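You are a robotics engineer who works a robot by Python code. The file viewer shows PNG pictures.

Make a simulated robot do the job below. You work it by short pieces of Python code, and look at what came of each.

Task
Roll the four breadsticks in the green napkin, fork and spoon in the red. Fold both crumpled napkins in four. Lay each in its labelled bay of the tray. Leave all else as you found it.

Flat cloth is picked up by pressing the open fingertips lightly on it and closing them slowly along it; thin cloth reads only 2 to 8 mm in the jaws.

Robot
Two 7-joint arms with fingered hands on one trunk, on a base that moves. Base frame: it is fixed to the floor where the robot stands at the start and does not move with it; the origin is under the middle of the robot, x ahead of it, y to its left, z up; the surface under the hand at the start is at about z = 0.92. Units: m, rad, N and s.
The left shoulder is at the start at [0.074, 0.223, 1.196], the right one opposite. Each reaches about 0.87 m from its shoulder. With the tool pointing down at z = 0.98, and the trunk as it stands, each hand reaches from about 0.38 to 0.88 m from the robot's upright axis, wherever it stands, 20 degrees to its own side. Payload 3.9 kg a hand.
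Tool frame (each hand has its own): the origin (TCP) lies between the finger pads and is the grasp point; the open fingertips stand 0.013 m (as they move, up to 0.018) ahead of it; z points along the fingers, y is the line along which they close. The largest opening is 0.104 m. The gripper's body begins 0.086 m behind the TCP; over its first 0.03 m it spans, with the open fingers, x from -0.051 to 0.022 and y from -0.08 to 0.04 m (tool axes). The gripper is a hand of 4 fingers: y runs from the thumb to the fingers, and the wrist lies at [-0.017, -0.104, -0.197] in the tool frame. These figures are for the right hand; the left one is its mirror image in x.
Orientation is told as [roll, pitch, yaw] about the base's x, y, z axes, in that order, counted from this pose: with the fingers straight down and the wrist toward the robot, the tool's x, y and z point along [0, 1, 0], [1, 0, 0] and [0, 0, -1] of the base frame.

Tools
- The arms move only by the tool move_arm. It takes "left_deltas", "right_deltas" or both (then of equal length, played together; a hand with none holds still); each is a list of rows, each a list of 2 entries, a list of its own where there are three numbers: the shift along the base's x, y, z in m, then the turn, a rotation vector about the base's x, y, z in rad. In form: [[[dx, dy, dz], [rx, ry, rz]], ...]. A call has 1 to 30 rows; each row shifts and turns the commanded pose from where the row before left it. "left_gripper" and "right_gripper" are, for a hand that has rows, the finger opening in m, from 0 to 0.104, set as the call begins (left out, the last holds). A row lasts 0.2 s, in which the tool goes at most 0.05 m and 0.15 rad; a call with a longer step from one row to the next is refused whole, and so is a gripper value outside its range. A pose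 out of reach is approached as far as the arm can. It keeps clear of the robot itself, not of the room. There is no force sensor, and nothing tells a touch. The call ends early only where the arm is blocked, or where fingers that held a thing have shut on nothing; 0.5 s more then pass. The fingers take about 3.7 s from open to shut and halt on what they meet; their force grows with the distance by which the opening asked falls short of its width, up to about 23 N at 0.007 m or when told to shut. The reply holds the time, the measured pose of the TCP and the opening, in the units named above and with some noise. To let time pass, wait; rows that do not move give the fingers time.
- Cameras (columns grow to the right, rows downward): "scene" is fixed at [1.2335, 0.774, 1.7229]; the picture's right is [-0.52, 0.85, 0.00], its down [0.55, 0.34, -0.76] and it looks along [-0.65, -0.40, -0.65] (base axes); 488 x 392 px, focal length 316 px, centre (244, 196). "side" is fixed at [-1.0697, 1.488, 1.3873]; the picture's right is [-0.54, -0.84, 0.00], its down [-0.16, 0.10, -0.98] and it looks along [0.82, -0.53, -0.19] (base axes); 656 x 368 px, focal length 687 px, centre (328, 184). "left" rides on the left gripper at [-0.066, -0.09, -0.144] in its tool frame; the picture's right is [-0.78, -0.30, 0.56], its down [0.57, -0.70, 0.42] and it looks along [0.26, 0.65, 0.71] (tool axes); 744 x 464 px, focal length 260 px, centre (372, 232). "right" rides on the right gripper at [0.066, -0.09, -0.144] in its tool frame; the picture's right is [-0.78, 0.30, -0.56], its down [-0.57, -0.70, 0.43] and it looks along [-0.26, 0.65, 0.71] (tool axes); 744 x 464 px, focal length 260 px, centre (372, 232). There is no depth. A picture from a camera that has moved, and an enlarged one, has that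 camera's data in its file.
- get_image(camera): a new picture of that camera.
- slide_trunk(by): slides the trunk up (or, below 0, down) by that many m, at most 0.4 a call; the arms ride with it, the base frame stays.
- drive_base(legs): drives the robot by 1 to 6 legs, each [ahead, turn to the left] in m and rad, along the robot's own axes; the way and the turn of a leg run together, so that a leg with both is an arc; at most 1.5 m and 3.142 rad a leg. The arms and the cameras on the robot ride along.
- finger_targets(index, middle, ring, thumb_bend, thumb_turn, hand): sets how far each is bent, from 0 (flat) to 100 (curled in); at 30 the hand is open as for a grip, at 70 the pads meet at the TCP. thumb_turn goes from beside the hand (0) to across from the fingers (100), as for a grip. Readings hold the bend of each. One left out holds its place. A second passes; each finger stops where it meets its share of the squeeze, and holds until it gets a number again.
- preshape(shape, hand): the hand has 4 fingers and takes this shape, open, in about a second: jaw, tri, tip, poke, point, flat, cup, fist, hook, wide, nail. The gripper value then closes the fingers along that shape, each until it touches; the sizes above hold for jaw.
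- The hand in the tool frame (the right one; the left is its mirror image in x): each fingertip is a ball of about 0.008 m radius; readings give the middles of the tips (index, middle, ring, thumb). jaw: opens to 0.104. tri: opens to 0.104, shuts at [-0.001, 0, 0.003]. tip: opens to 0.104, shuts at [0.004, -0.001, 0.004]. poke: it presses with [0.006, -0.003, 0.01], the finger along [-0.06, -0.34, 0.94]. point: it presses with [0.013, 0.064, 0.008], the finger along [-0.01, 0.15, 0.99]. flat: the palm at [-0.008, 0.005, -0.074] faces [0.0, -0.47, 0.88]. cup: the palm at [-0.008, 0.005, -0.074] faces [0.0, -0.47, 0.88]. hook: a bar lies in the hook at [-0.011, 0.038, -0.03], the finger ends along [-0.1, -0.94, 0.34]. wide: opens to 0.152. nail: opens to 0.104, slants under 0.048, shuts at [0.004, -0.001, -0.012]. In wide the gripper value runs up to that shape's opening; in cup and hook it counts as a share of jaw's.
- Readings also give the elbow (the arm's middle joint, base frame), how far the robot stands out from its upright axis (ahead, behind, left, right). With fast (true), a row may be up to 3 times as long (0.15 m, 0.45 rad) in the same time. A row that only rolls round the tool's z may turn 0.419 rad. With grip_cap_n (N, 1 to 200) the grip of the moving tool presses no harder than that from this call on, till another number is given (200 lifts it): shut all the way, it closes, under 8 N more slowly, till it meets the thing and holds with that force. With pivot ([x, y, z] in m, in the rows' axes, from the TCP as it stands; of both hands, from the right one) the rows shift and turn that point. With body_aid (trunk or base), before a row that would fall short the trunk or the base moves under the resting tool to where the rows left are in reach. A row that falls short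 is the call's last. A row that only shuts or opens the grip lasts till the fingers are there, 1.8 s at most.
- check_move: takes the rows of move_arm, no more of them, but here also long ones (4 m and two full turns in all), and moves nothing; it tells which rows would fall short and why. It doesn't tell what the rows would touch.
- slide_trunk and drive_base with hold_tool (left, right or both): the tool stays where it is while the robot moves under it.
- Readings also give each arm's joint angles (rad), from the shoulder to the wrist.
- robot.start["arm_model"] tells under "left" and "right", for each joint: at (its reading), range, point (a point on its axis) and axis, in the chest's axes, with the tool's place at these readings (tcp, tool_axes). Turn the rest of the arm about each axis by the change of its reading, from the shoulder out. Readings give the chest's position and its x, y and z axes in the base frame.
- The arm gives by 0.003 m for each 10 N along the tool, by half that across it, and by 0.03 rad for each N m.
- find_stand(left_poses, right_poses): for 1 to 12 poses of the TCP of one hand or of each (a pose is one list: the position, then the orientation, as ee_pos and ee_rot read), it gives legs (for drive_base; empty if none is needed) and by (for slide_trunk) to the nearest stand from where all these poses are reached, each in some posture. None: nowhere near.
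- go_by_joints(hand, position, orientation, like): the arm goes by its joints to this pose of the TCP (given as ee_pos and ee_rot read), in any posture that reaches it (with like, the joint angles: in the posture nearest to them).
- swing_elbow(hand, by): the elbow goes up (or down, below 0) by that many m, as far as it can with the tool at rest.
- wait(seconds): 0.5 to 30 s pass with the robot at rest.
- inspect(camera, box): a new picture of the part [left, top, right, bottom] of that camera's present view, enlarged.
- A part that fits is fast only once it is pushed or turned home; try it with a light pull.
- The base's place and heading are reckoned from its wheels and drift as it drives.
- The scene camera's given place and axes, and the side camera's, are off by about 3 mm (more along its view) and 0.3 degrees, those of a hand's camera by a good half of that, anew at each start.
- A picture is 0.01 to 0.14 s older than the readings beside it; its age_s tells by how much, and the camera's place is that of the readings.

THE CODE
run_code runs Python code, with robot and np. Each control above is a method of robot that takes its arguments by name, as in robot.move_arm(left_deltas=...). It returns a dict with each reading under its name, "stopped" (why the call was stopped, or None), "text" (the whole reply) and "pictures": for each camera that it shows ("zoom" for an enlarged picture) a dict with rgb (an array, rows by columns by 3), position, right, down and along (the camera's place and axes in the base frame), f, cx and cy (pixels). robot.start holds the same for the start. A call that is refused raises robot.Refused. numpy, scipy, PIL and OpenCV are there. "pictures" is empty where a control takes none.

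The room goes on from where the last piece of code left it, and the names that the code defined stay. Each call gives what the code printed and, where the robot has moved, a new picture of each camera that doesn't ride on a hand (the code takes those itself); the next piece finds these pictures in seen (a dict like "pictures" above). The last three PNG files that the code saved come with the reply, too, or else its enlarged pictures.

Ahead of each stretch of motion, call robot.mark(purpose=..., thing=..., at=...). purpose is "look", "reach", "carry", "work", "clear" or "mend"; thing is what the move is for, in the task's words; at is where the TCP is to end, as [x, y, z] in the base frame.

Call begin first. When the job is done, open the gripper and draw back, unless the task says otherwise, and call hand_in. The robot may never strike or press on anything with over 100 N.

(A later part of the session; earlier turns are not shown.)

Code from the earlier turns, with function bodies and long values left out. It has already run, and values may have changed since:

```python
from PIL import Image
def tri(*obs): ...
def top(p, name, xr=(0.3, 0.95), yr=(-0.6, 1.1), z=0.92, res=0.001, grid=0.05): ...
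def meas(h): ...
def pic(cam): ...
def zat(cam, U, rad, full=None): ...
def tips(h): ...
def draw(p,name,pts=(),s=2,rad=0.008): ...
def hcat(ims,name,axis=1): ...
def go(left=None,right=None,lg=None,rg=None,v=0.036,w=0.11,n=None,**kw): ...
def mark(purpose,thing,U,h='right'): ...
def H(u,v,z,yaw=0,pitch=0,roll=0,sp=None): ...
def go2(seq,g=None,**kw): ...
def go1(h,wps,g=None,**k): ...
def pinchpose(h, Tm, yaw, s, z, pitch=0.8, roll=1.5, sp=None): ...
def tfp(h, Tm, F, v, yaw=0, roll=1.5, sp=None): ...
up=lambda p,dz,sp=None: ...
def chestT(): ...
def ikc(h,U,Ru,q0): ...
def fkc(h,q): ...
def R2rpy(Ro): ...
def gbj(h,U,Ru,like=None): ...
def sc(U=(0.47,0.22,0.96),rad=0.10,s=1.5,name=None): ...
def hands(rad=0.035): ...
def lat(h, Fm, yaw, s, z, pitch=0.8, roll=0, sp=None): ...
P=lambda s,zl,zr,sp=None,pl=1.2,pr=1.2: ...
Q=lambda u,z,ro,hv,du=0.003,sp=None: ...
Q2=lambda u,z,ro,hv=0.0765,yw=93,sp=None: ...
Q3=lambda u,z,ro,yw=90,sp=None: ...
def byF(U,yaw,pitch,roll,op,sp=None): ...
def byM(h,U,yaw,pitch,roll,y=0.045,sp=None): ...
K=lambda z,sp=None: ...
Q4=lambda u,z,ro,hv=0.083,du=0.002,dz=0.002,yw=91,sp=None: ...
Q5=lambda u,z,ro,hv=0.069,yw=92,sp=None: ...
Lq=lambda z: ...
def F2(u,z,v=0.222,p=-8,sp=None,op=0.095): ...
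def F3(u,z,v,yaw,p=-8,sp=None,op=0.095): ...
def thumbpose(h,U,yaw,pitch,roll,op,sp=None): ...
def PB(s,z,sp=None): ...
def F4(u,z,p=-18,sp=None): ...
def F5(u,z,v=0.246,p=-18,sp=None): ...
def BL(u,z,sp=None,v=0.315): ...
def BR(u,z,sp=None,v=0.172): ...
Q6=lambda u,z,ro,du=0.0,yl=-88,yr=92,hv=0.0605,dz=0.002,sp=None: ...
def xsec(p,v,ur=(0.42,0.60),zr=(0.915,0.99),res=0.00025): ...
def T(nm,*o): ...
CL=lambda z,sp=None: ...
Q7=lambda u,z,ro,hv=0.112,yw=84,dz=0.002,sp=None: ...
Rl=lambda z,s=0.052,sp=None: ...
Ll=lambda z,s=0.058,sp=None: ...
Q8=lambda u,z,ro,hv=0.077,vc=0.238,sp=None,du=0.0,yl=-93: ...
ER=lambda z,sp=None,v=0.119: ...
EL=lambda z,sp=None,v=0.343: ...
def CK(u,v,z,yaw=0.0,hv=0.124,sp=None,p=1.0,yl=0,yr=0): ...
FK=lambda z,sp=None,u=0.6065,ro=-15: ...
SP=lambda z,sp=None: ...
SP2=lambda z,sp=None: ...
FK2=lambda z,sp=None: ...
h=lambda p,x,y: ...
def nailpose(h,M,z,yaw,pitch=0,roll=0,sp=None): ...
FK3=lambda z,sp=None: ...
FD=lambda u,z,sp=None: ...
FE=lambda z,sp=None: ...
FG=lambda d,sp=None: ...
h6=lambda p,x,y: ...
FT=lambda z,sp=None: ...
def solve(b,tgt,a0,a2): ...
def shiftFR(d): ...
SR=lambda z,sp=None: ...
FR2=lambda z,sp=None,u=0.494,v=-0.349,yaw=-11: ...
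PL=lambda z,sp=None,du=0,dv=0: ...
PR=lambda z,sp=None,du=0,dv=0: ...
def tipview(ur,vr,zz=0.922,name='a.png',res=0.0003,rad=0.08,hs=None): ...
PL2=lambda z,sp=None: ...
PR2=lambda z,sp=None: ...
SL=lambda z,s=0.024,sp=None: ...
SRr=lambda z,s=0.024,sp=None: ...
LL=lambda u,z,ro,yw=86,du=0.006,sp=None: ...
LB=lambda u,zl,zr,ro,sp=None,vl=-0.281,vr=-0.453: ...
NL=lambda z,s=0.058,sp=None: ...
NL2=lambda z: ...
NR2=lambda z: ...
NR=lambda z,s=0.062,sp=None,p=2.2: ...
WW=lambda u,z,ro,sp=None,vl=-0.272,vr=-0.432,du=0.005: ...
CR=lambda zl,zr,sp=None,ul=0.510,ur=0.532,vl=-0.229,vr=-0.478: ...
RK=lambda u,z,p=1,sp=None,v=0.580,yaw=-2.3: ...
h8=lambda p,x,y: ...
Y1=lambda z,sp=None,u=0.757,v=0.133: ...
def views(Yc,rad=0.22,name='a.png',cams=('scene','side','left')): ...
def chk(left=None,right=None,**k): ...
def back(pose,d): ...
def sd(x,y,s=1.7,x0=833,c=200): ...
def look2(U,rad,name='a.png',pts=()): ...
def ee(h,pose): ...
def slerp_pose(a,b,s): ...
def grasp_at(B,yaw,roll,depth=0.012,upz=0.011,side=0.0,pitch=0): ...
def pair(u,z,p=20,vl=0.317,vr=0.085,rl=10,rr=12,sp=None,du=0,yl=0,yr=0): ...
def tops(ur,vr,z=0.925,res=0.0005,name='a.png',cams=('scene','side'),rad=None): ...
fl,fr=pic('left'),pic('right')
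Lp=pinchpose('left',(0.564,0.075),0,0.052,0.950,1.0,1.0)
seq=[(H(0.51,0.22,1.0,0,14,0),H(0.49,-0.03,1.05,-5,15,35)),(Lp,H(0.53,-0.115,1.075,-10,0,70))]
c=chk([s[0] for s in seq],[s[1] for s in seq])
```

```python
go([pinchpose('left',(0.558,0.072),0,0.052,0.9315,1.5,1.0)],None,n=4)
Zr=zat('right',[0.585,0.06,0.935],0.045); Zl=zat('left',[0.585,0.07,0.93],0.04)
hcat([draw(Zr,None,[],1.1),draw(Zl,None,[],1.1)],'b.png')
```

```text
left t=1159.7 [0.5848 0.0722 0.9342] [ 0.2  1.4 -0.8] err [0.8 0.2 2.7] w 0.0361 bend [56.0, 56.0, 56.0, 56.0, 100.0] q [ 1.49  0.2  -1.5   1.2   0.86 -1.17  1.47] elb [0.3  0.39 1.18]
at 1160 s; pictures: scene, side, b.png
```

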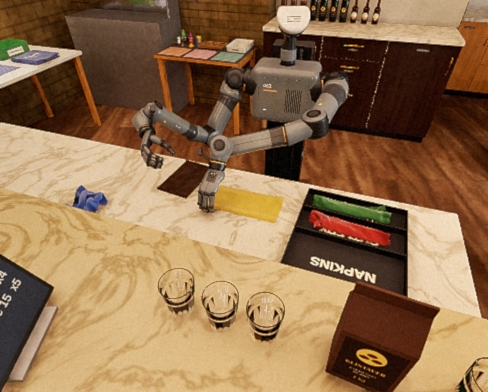

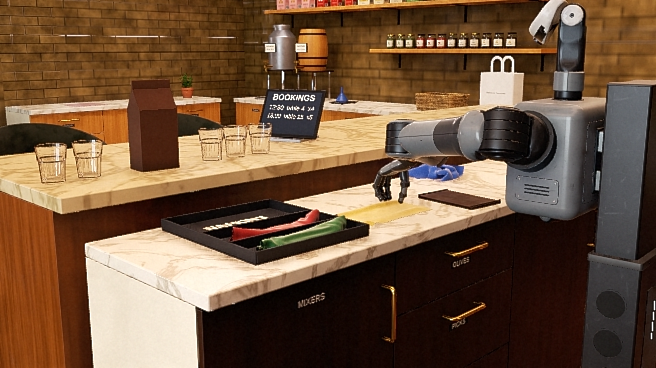

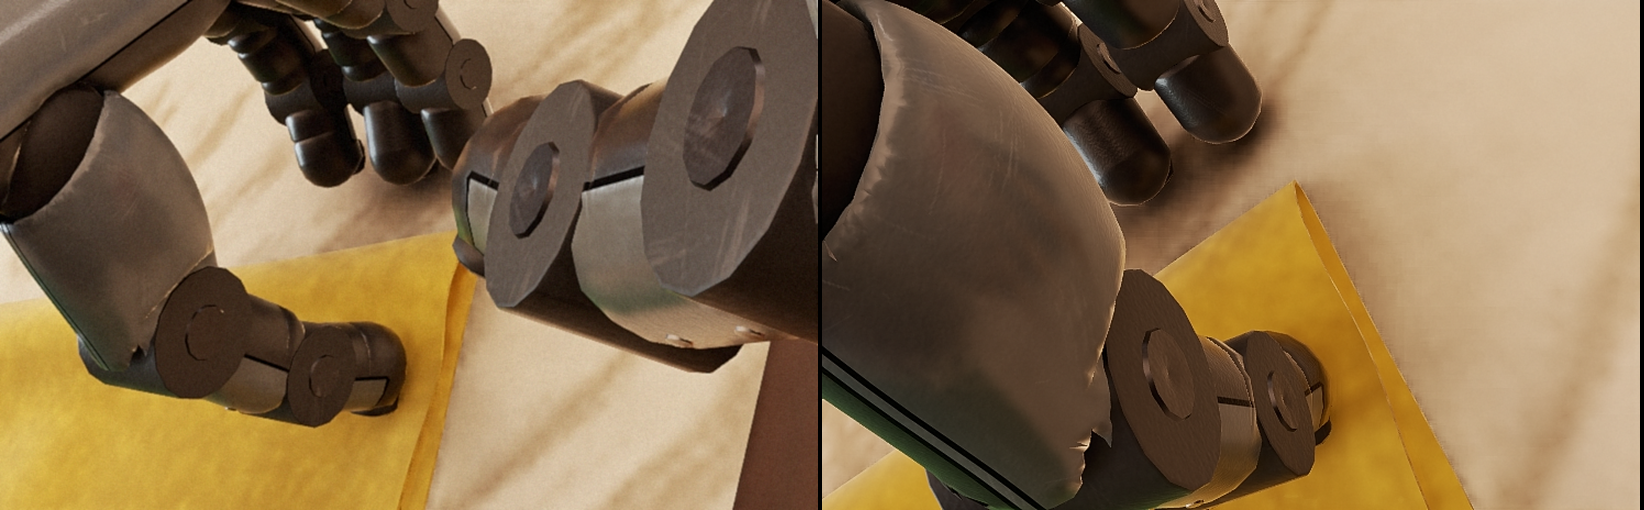

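```python
mark('work','yellow napkin fold',(0.582,0.072,0.932),'left')
go([pinchpose('left',(0.567,0.072),0,0.030,0.932,1.5,1.0)],None,lg=0.014,n=4,grip_cap_n=20)
Zr=zat('right',[0.585,0.06,0.935],0.045); Zl=zat('left',[0.585,0.07,0.93],0.04)
hcat([draw(Zr,None,[],1.1),draw(Zl,None,[],1.1)],'b.png')
Z=tops((0.42,0.68),(0.02,0.38))
```

```text
left t=1161.6 [0.5831 0.0717 0.9336] [ 0.2  1.5 -0.8] err [ 1.1 -0.3  1.6] w 0.0104 bend [68.0, 67.0, 70.0, 66.0, 100.0] q [ 1.49  0.2  -1.5   1.21  0.86 -1.17  1.48] elb [0.3  0.4  1.18]
at 1162 s; pictures: scene, side, b.png, a.png
```

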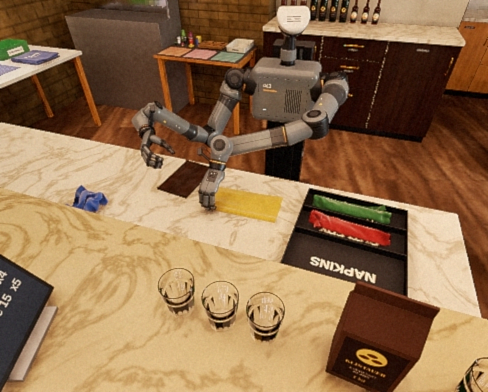

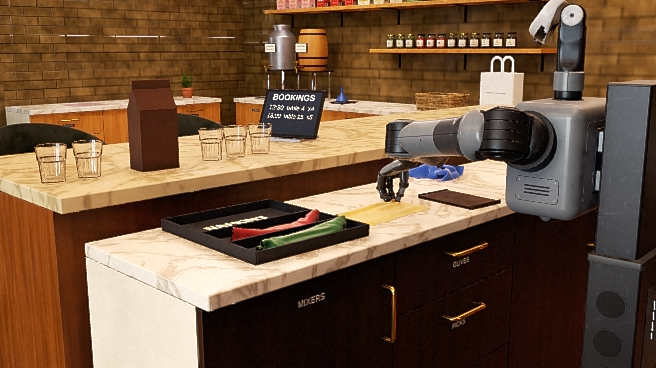

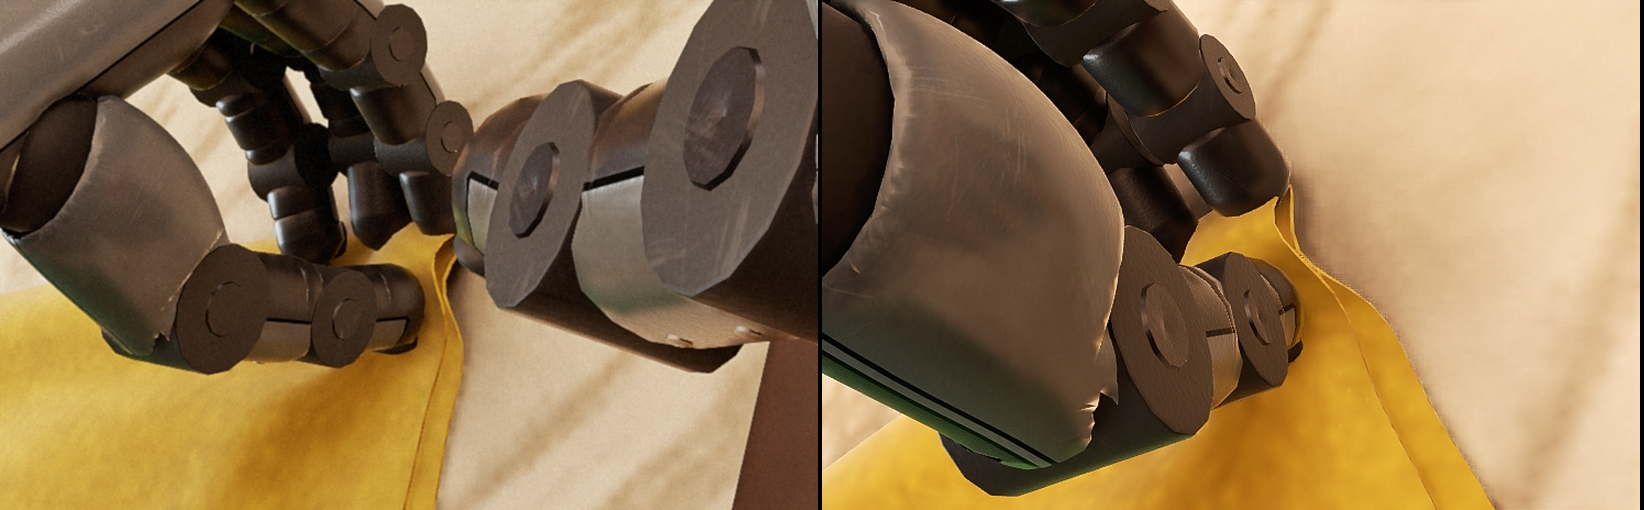

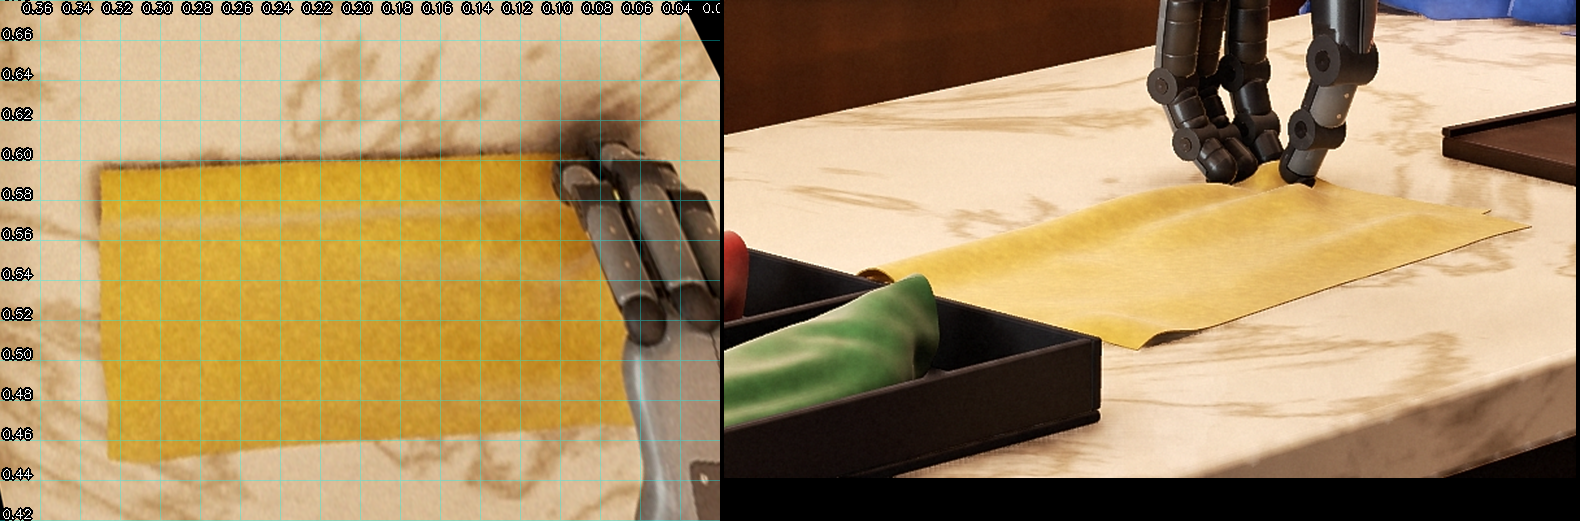

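```python
go1('left',[pinchpose('left',(0.573,0.072),0,0.018,0.9325,1.5,1.0)],0.0,n=4)
go1('left',[H(0.58,0.075,0.965,0,3,-8)],v=0.012)
Zr=zat('right',[0.585,0.06,0.955],0.045); Zl=zat('left',[0.585,0.07,0.955],0.04)
hcat([draw(Zr,None,[],1.1),draw(Zl,None,[],1.1)],'b.png')
Z=tops((0.42,0.68),(0.02,0.38))
```

```text
left t=1162.8 [0.5832 0.0714 0.9339] [ 0.2  1.6 -0.9] err [ 1.2 -0.6  1.4] w 0.004 bend [70.0, 69.0, 71.0, 69.0, 100.0] q [ 1.49  0.2  -1.5   1.21  0.86 -1.17  1.48] elb [0.3  0.4  1.18]
left t=1163.9 [0.5808 0.0743 0.9647] [ 0.1  2.9 -8.1] err [ 0.8 -0.7 -0.3] w 0.0004 bend [70.0, 69.0, 71.0, 70.0, 100.0] q [ 1.48  0.33 -1.45  1.37  0.83 -1.12  1.56] elb [0.3  0.43 1.19]
at 1165 s; pictures: scene, side, b.png, a.png
```

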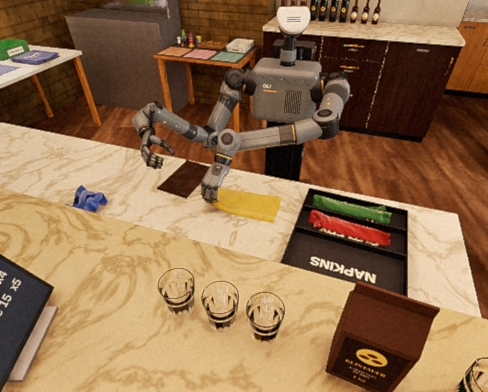

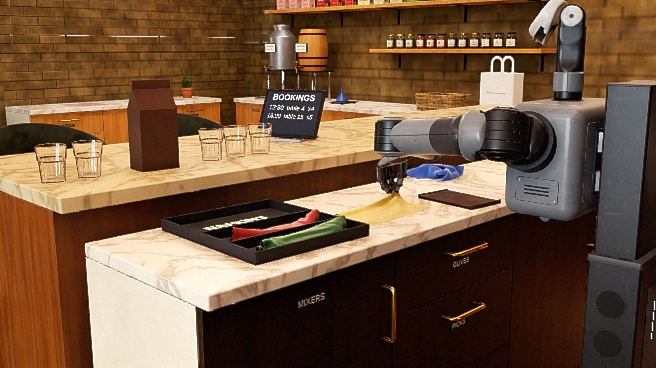

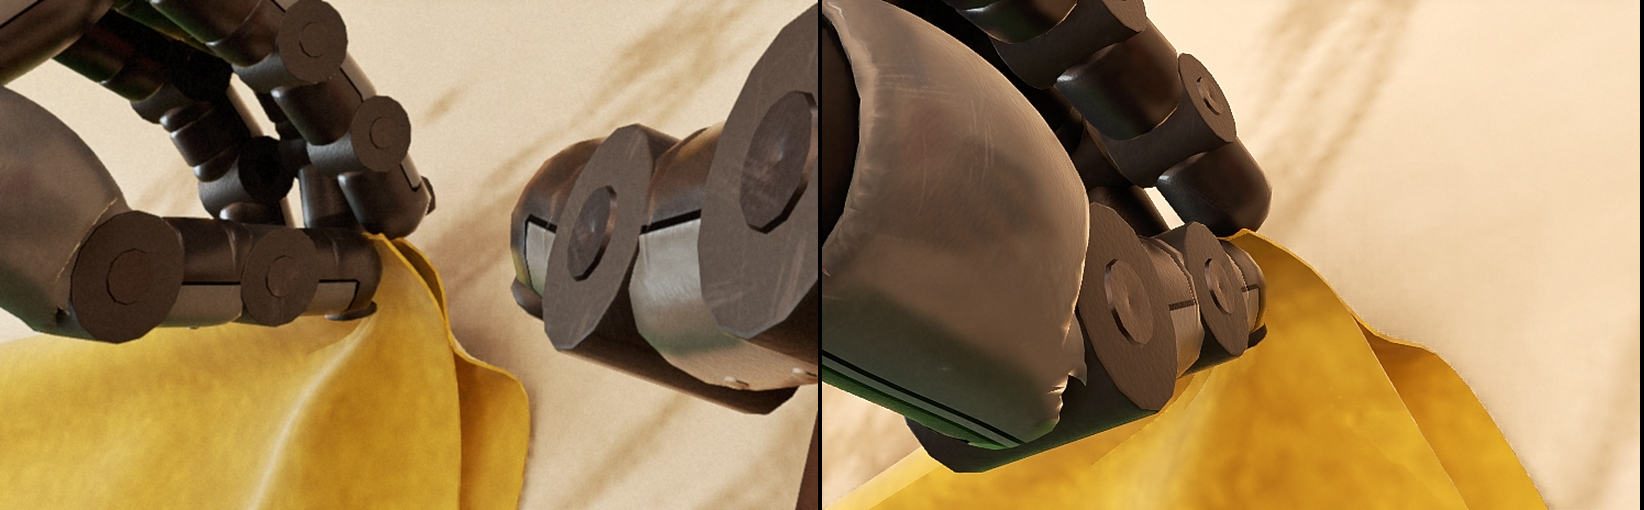

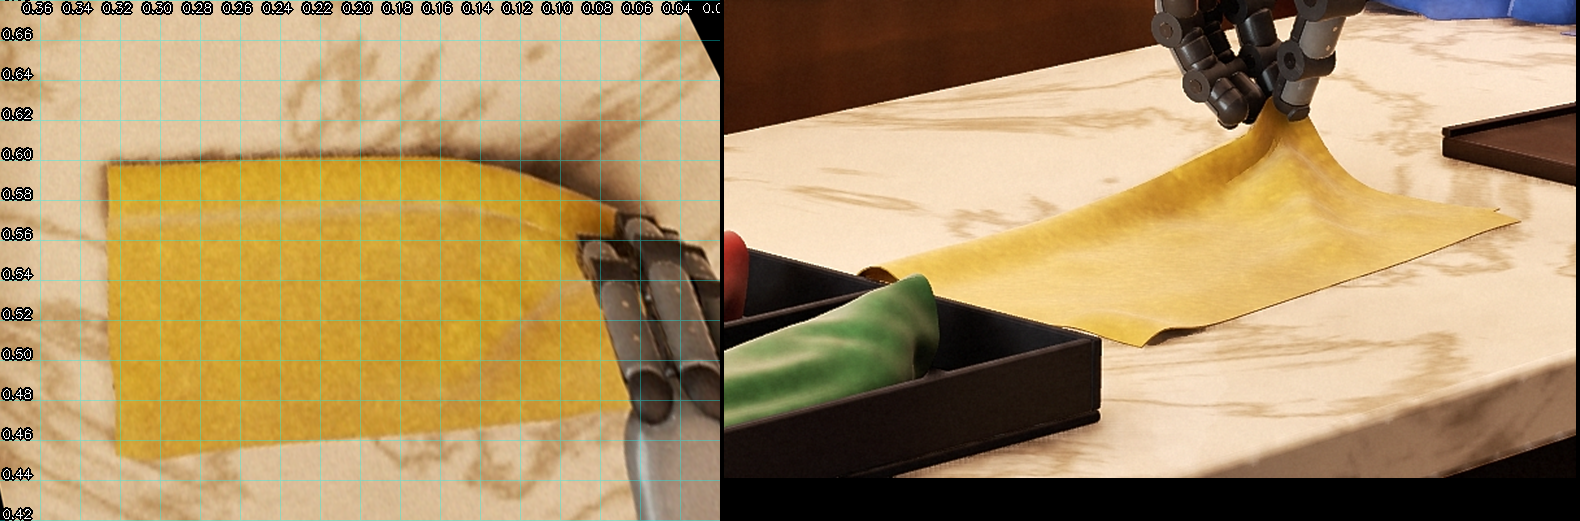

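```python
seq=[(H(0.572,0.12,1.06,0,5,-28),H(0.535,-0.10,1.09,-8,0,75)),(H(0.562,0.20,1.17,0,5,-52),H(0.55,-0.02,1.12,-5,0,85)),(H(0.56,0.26,1.25,0,5,-70),H(0.56,0.08,1.15,0,0,92))]
c=chk([s[0] for s in seq],[s[1] for s in seq]); print(c.split('\n')[0])
if 'every row is in reach' in c:
    mark('work','yellow napkin',(0.56,0.26,1.25),'left')
    go([s[0] for s in seq],[s[1] for s in seq],v=0.028)
    V=look2([0.56,0.23,1.11],0.17)
    fl,fr=pic('left'),pic('right')
    hcat([draw(fl,None,[],1.1),draw(fr,None,[],1.1)],'b.png')
```

```text
every row is in reach
left t=1170.9 [0.5608 0.2596 1.2495] [  0.2   5.  -70.2] err [ 0.8 -0.4 -0.5] w 0.0 bend [69.0, 69.0, 71.0, 70.0, 100.0] q [ 1.14  1.21 -0.81  1.93  1.54 -0.45  1.39] elb [0.18 0.66 1.21]
right t=1170.9 [0.5608 0.0785 1.1505] [ 0.1 -0.2 92. ] err [ 0.8 -1.5  0.5] w 0.0479 bend [51.0, 51.0, 51.0, 53.0, 100.0] q [ 0.38  0.24  0.26  1.95  1.33 -1.14  0.91] elb [ 0.16 -0.07  0.95]
at 1172 s; pictures: scene, side, a.png, b.png
```

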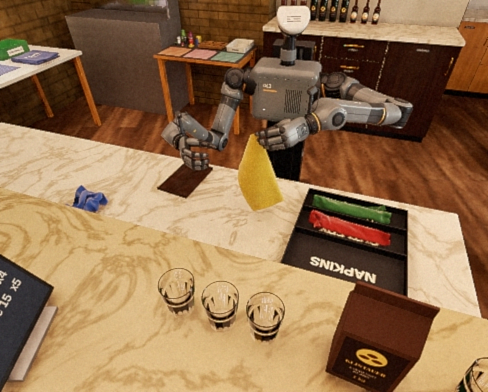

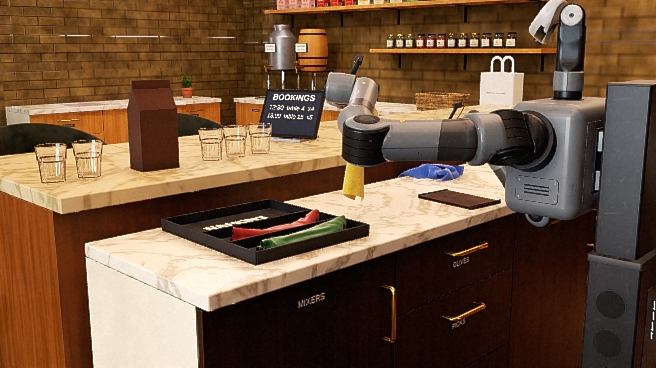

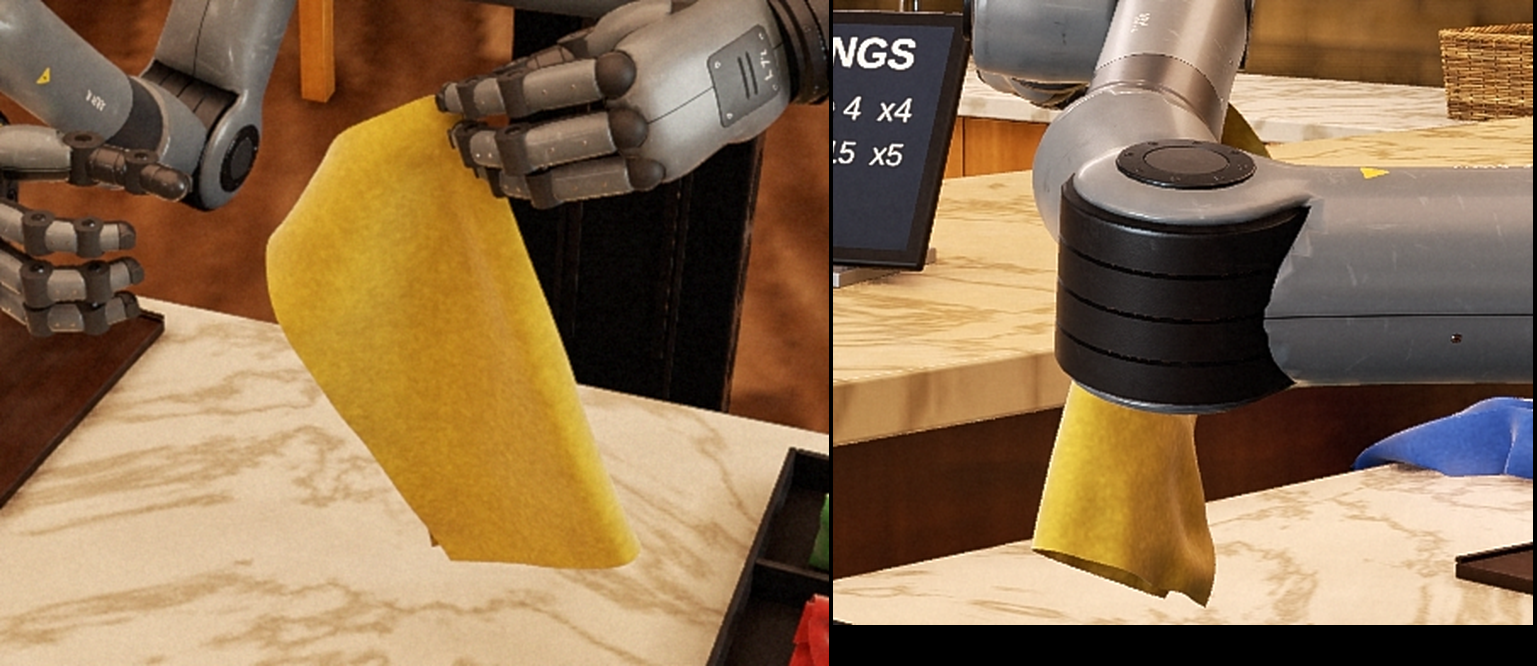

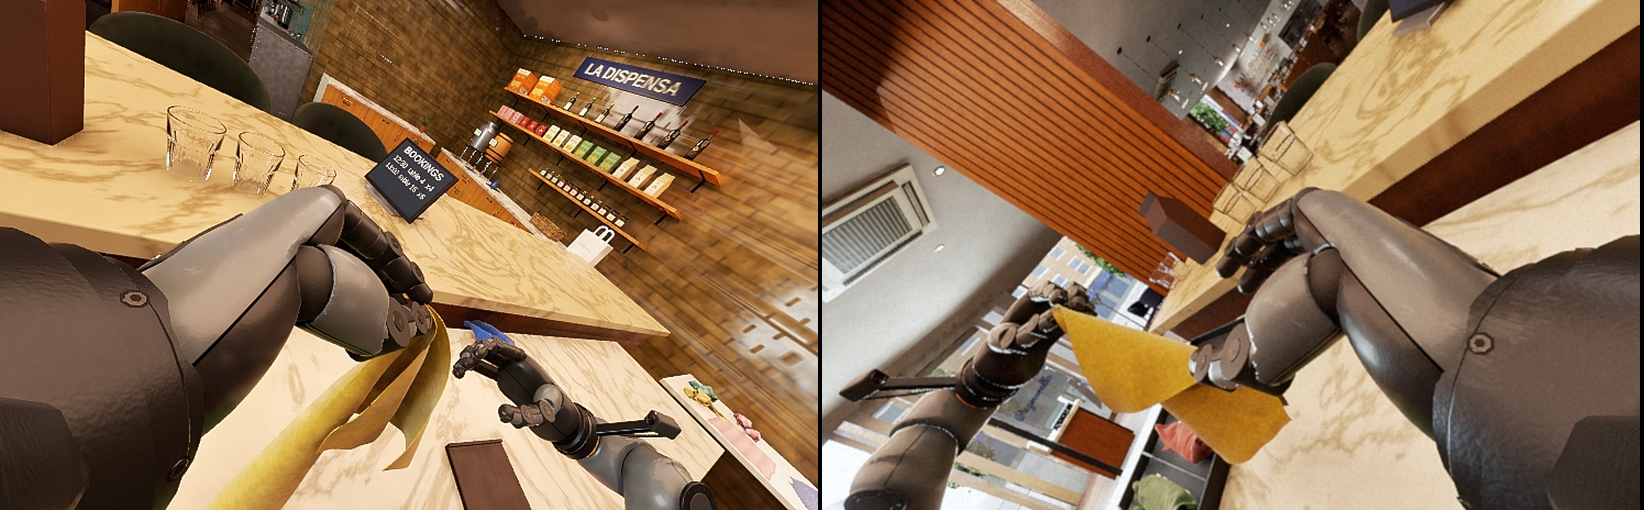

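```python
Zl=zat('left',[0.53,0.22,1.15],0.08); Zr=zat('right',[0.53,0.22,1.17],0.10)
hcat([draw(Zl,None,[],1.2),draw(Zr,None,[],1.2)],'a.png')
print(np.round(Zl['position'],3),np.round(Zr['position'],3))
```

```text
[0.462 0.372 1.351] [ 0.473 -0.067  1.213]
at 1174 s; pictures: a.png
```

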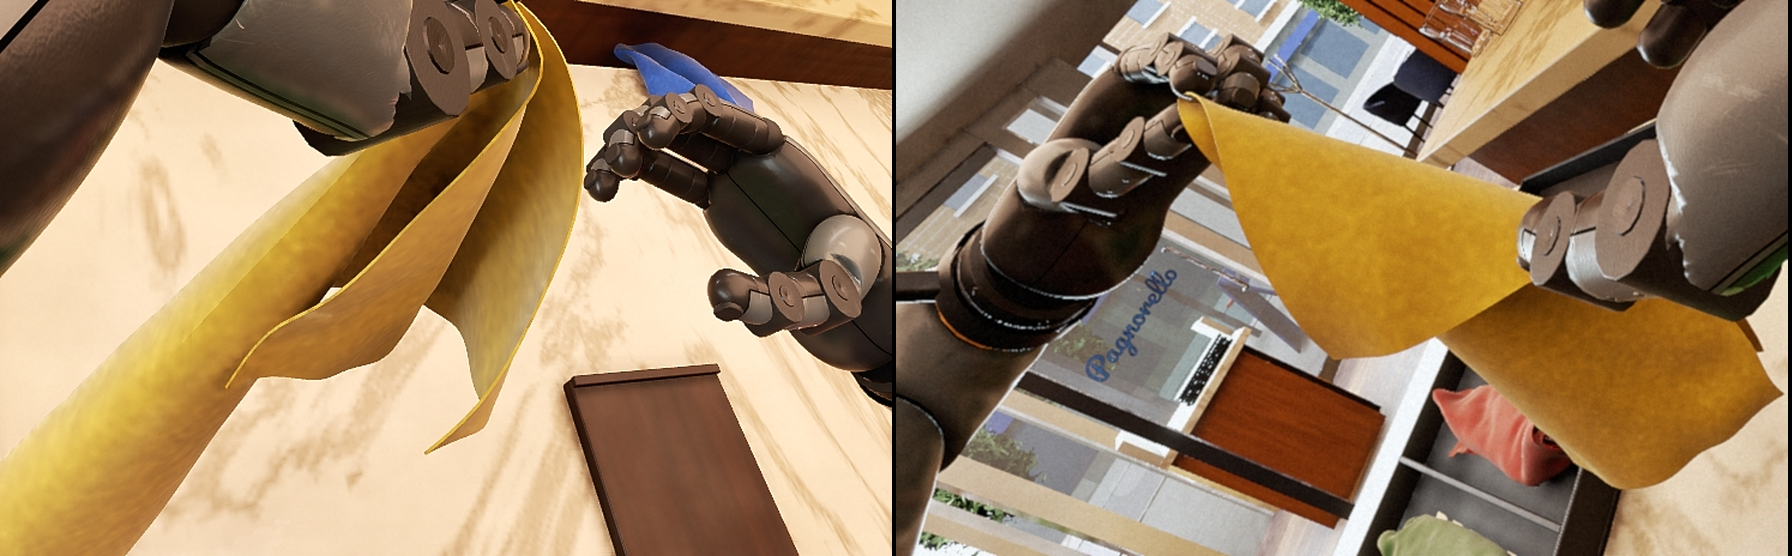

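```python
go([H(0.56,0.25,1.26,5,-3,-8)],[H(0.555,0.10,1.13,-5,0,92)],w=0.09)
V=look2([0.56,0.23,1.11],0.17)
Zl=zat('left',[0.55,0.23,1.15],0.09); Zr=zat('right',[0.54,0.22,1.15],0.11)
hcat([draw(Zl,None,[],1.2),draw(Zr,None,[],1.2)],'b.png')
```

```text
left t=1177.3 [0.5608 0.2492 1.2596] [ 4.9 -3.  -7.9] err [ 0.8 -0.8 -0.4] w 0.0 bend [69.0, 69.0, 72.0, 70.0, 100.0] q [ 1.81  0.85 -1.14  1.54  1.43 -1.5   1.19] elb [0.26 0.54 1.33]
right t=1177.3 [0.556  0.0985 1.1305] [-5.   0.1 92.1] err [ 1.  -1.5  0.5] w 0.0479 bend [51.0, 51.0, 51.0, 53.0, 100.0] q [ 0.28  0.22  0.15  2.04  1.2  -0.98  0.96] elb [ 0.13 -0.07  0.93]
at 1178 s; pictures: scene, side, a.png, b.png
```

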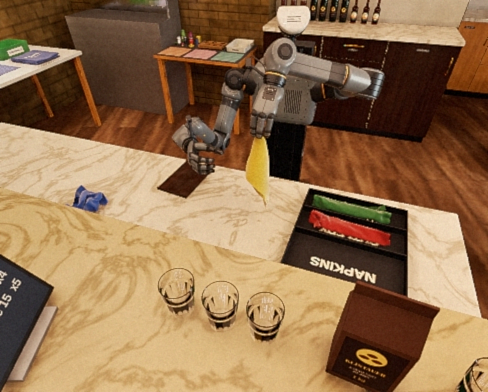

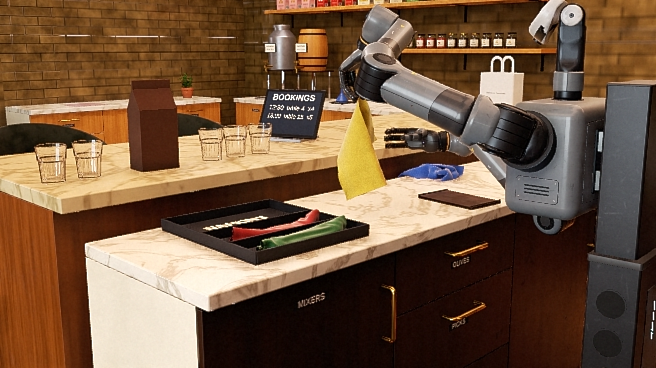

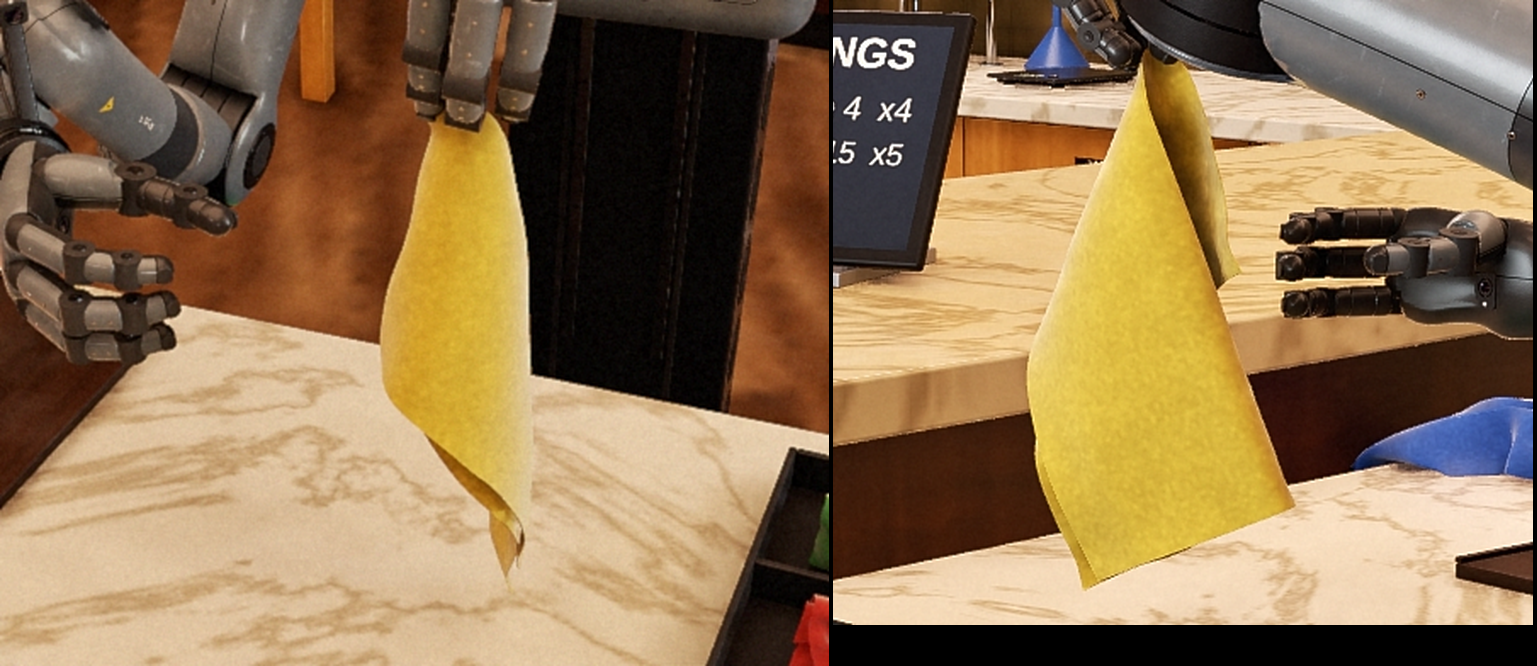

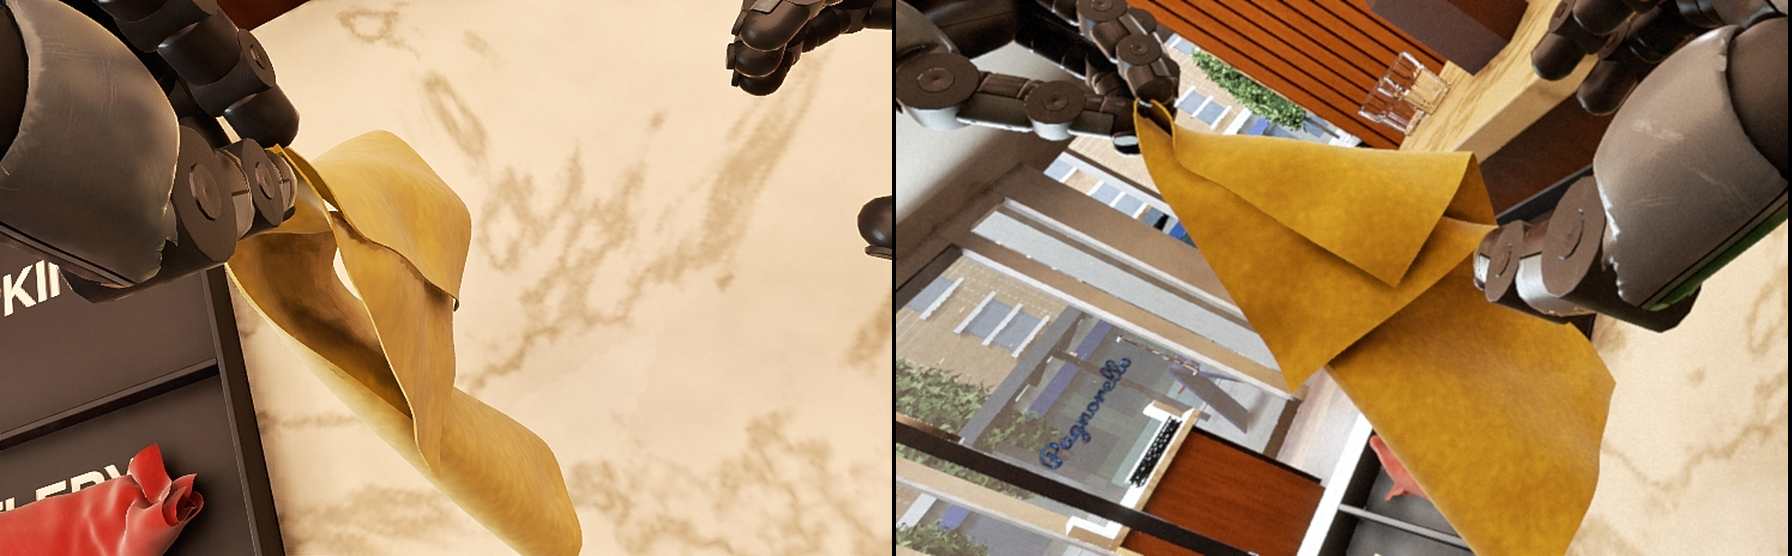

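```python
def zr(x,y): return ((x-896)/1.2,y/1.2)
Co=T('outer',(Zl,458/1.2,297/1.2),(Zr,*zr(1397,287)))
Ci=T('inner',(Zl,440/1.2,481/1.2),(Zr,*zr(1294,391)))
T('ridge outer',(Zl,470/1.2,215/1.2),(Zr,*zr(1468,155)))
T('fold bottom',(V['side'],*sd(1296,507)),(Zl,582/1.2,545/1.2))
T('far corner',(V['side'],*sd(1084,590)),(V['scene'],508/1.7,580/1.7))
T('far corner2',(V['side'],*sd(1094,584)),(V['scene'],518/1.7,567/1.7))
p=meas('left')[0]; print(np.linalg.norm(Co-p),np.linalg.norm(Ci-p))
im=top(Zl,None,(0.46,0.64),(0.16,0.32),1.145,0.0003,0.02); Image.fromarray(im).save('a.png')
```

```text
outer [0.5499 0.2313 1.1258] [0.9 0.9]
inner [0.5027 0.2558 1.1403] [3.5 3.5]
ridge outer [0.5897 0.208  1.1254] [17.6 17.6]
fold bottom [0.4726 0.2391 1.0161] [2.4 2.4]
far corner [0.5757 0.2918 0.9659] [4. 4.]
far corner2 [0.5672 0.2943 0.9702] [2.9 2.9]
0.13542762370712177 0.13283016682176657
at 1178 s; pictures: a.png
```

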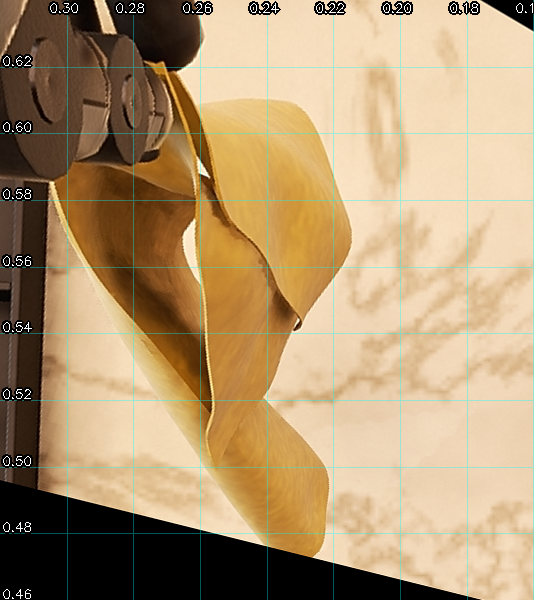

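```python
for Lt,Ry_ in [(H(0.59,0.22,1.25,52,5,-12),-42),(H(0.60,0.21,1.25,55,8,-15),-40),(H(0.58,0.23,1.25,60,5,-15),-35)]:
    G=H(Lt[0][0]+0.005,Lt[0][1]-0.005,1.17,Ry_,0,88)
    print(chk([Lt,Lt],[back(G,0.08),G]).split('\n')[0][:300])
```

```text
every row is in reach
every row is in reach
every row is in reach
at 1181 s; pictures: scene, side
```

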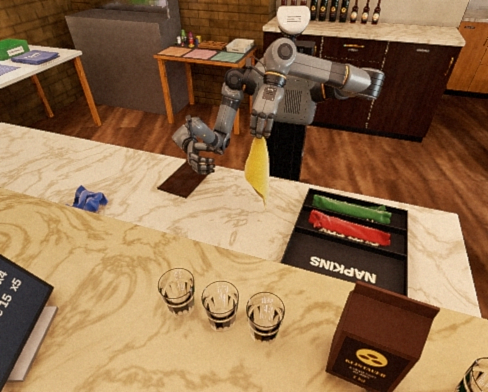

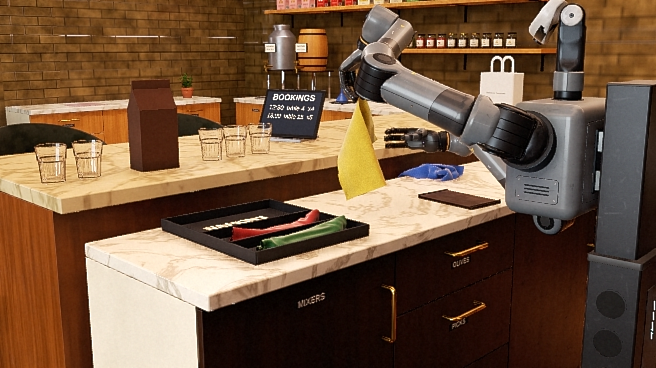

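```python
Lt=H(0.60,0.21,1.255,53,3,-28); Rp=H(0.53,0.115,1.16,-40,0,88)
print(chk([Lt],[Rp]).split('\n')[0][:300])
mark('reach','yellow napkin free corners',(0.60,0.2,1.16),'right')
go([Lt],[Rp],rg=0.036,n=10)
V=look2([0.59,0.2,1.11],0.17)
Zl=zat('left',[0.58,0.2,1.15],0.09); Zr=zat('right',[0.58,0.19,1.16],0.09)
hcat([draw(Zl,None,[],1.2),draw(Zr,None,[],1.2)],'b.png')
```

```text
every row is in reach
left t=1186.9 [0.6009 0.2093 1.2549] [ 53.1   2.9 -27.9] err [ 0.9 -0.7 -0.1] w 0.0 bend [69.0, 69.0, 72.0, 70.0, 100.0] q [ 1.88  0.65 -1.3   1.49  1.12 -1.67  2.22] elb [0.27 0.48 1.33]
right t=1186.9 [0.5311 0.1126 1.1599] [-40.    0.1  87.9] err [ 1.1 -2.4 -0.1] w 0.0352 bend [56.0, 57.0, 56.0, 57.0, 100.0] q [ 0.13  0.12 -0.29  2.3  -0.17 -0.87  1.82] elb [ 0.08 -0.03  0.91]
at 1188 s; pictures: scene, side, a.png, b.png
```

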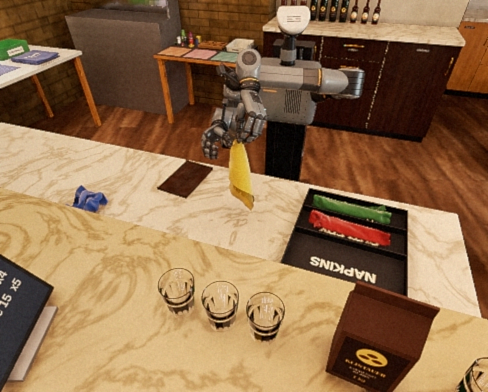

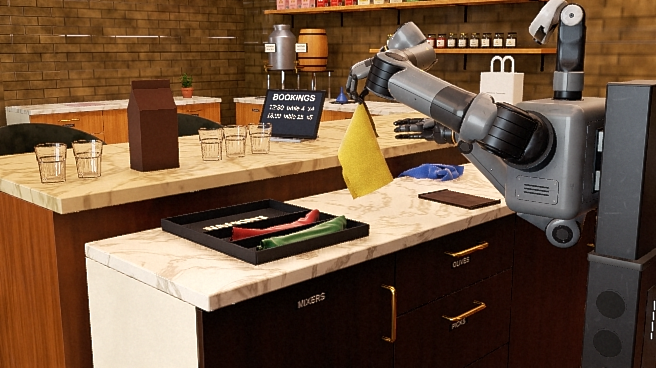

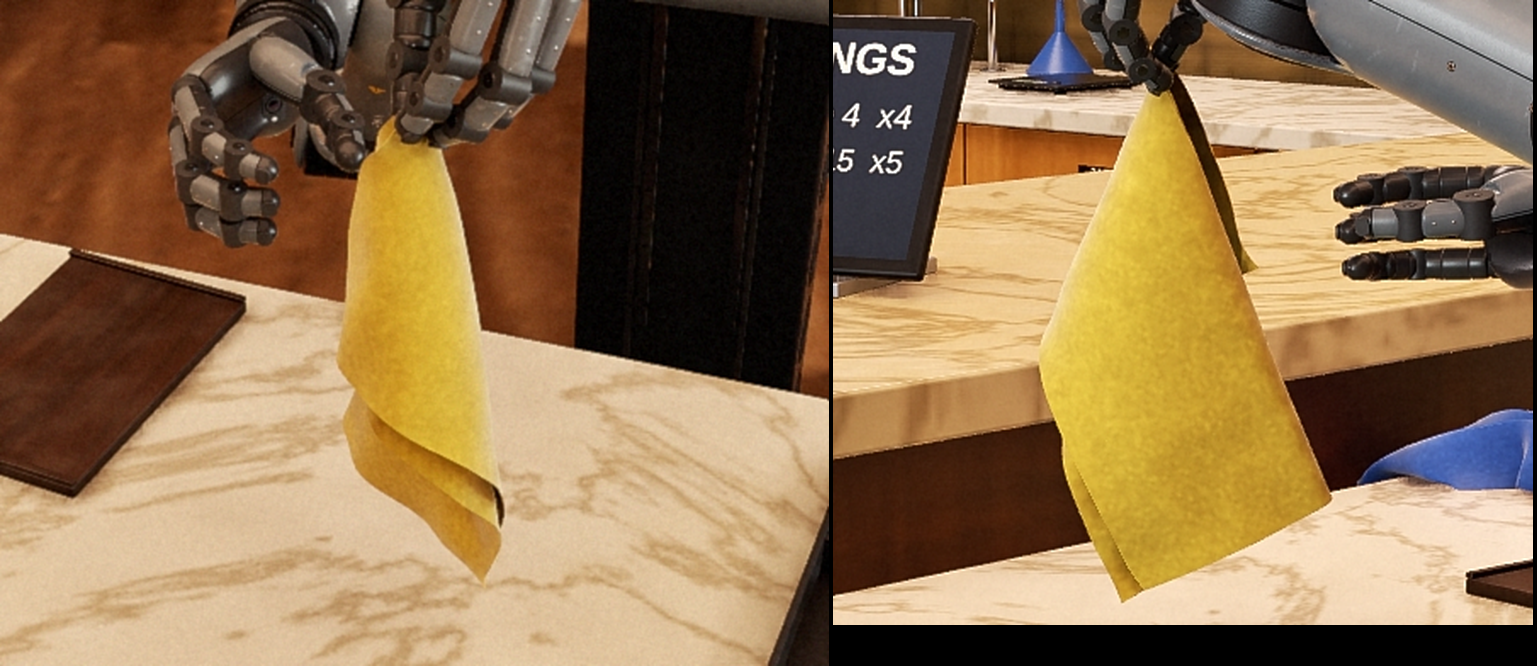

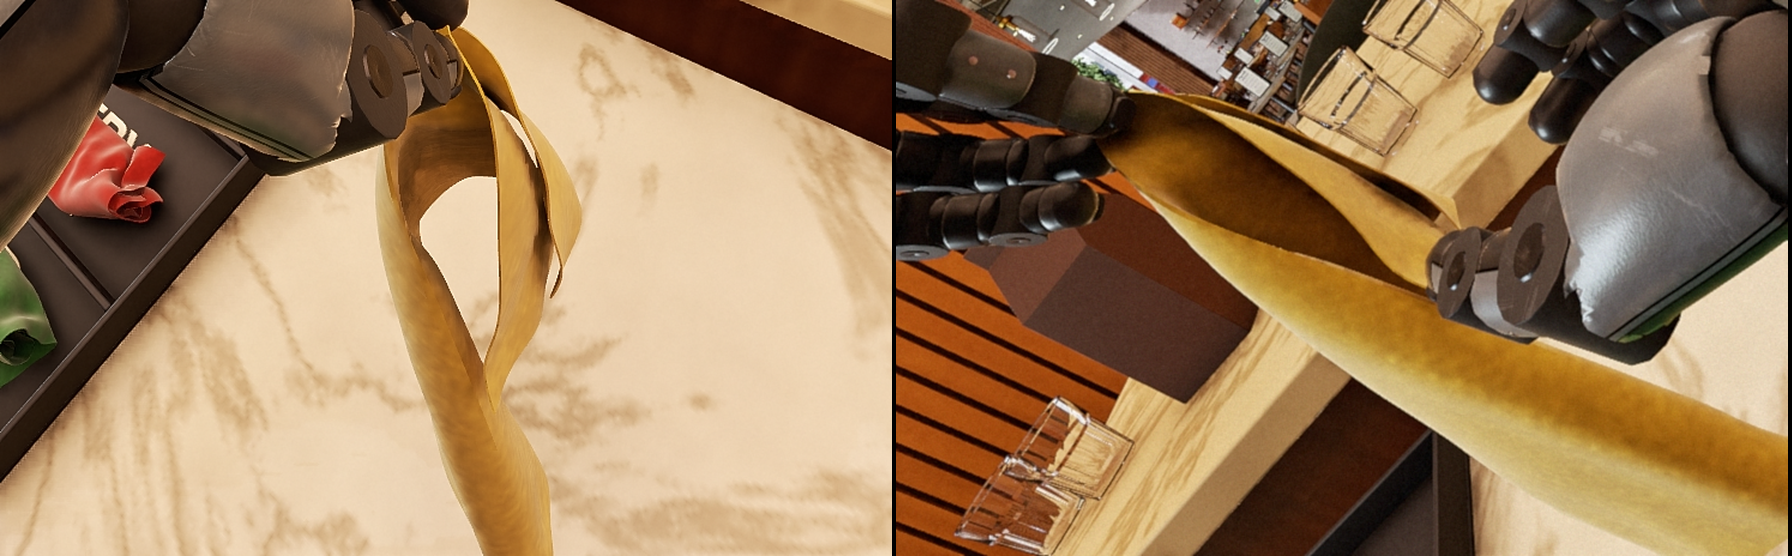

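```python
def curve3(pa,A,pb,B,n=200):
    B=np.array(B,float); s=np.r_[0,np.cumsum(np.linalg.norm(np.diff(B,axis=0),axis=1))]; t=np.linspace(0,s[-1],n)
    Bs=np.c_[np.interp(t,s,B[:,0]),np.interp(t,s,B[:,1])]; out=[]
    for a in A:
        r=[tri((pa,*a),(pb,*b)) for b in Bs]; i=int(np.argmin([x[1][0] for x in r])); out.append(np.r_[r[i][0],r[i][1][0]])
    return np.array(out)
f12=lambda P:[(x/1.2,y/1.2) for x,y in P]; g12=lambda P:[zr(x,y) for x,y in P]
inn=curve3(Zl,f12([(480,85),(494,130),(498,200),(499,280),(497,335),(486,365),(494,410)]),Zr,g12([(1130,93),(1180,98),(1220,120),(1280,165),(1330,205),(1370,250),(1400,275),(1432,297),(1470,320)]))
out_=curve3(Zl,f12([(505,75),(525,125),(545,185),(552,240),(551,297)]),Zr,g12([(1170,95),(1220,103),(1290,132),(1360,168),(1410,188),(1440,215),(1448,230),(1470,250)]))
fo=curve3(Zl,f12([(400,200),(415,240),(450,300),(484,365)]),Zr,g12([(1120,170),(1160,205),(1230,230),(1300,255),(1380,277),(1430,297),(1540,340)]))
p,Rm=meas('right'); M=meas('left')[0]
for nm,c in (('inner',inn),('outer',out_),('fold',fo)):
    print(nm)
    for x in c: print('  ',np.round(x,4),'tool',np.round((x[:3]-p)@Rm*1000),'a',round(float(np.linalg.norm(x[:3]-M)),3))
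```

```text
inner
   [0.6055 0.1911 1.2473 0.0029] tool [ 91.   7. 105.] a 0.02
   [0.597  0.1844 1.2465 0.0009] tool [90.  5. 94.] a 0.027
   [0.5837 0.1763 1.2456 0.0001] tool [89. -0. 79.] a 0.038
   [0.5705 0.1683 1.2434 0.    ] tool [86. -5. 65.] a 0.052
   [0.5618 0.1636 1.2429 0.    ] tool [85. -9. 56.] a 0.061
   [0.5564 0.1621 1.244  0.0005] tool [ 86. -12.  51.] a 0.066
   [0.5511 0.1578 1.2419 0.    ] tool [ 84. -14.  44.] a 0.073
outer
   [0.6157 0.1902 1.2374 0.0034] tool [ 82.  15. 111.] a 0.03
   [0.6055 0.1819 1.2369 0.0006] tool [81. 13. 98.] a 0.033
   [0.598  0.1731 1.228  0.    ] tool [71. 13. 87.] a 0.045
   [0.5891 0.1664 1.2232 0.    ] tool [66. 10. 76.] a 0.055
   [0.5786 0.161  1.2213 0.    ] tool [64.  5. 65.] a 0.063
fold
   [0.5789 0.2017 1.2198 0.0022] tool [ 64. -20.  97.] a 0.042
   [0.572  0.1946 1.22   0.0001] tool [ 63. -21.  87.] a 0.048
   [0.5704 0.1871 1.1897 0.    ] tool [ 33. -18.  81.] a 0.075
   [0.5666 0.1764 1.159  0.    ] tool [  2. -14.  72.] a 0.107
at 1188 s; pictures: none, as the robot has not moved
```

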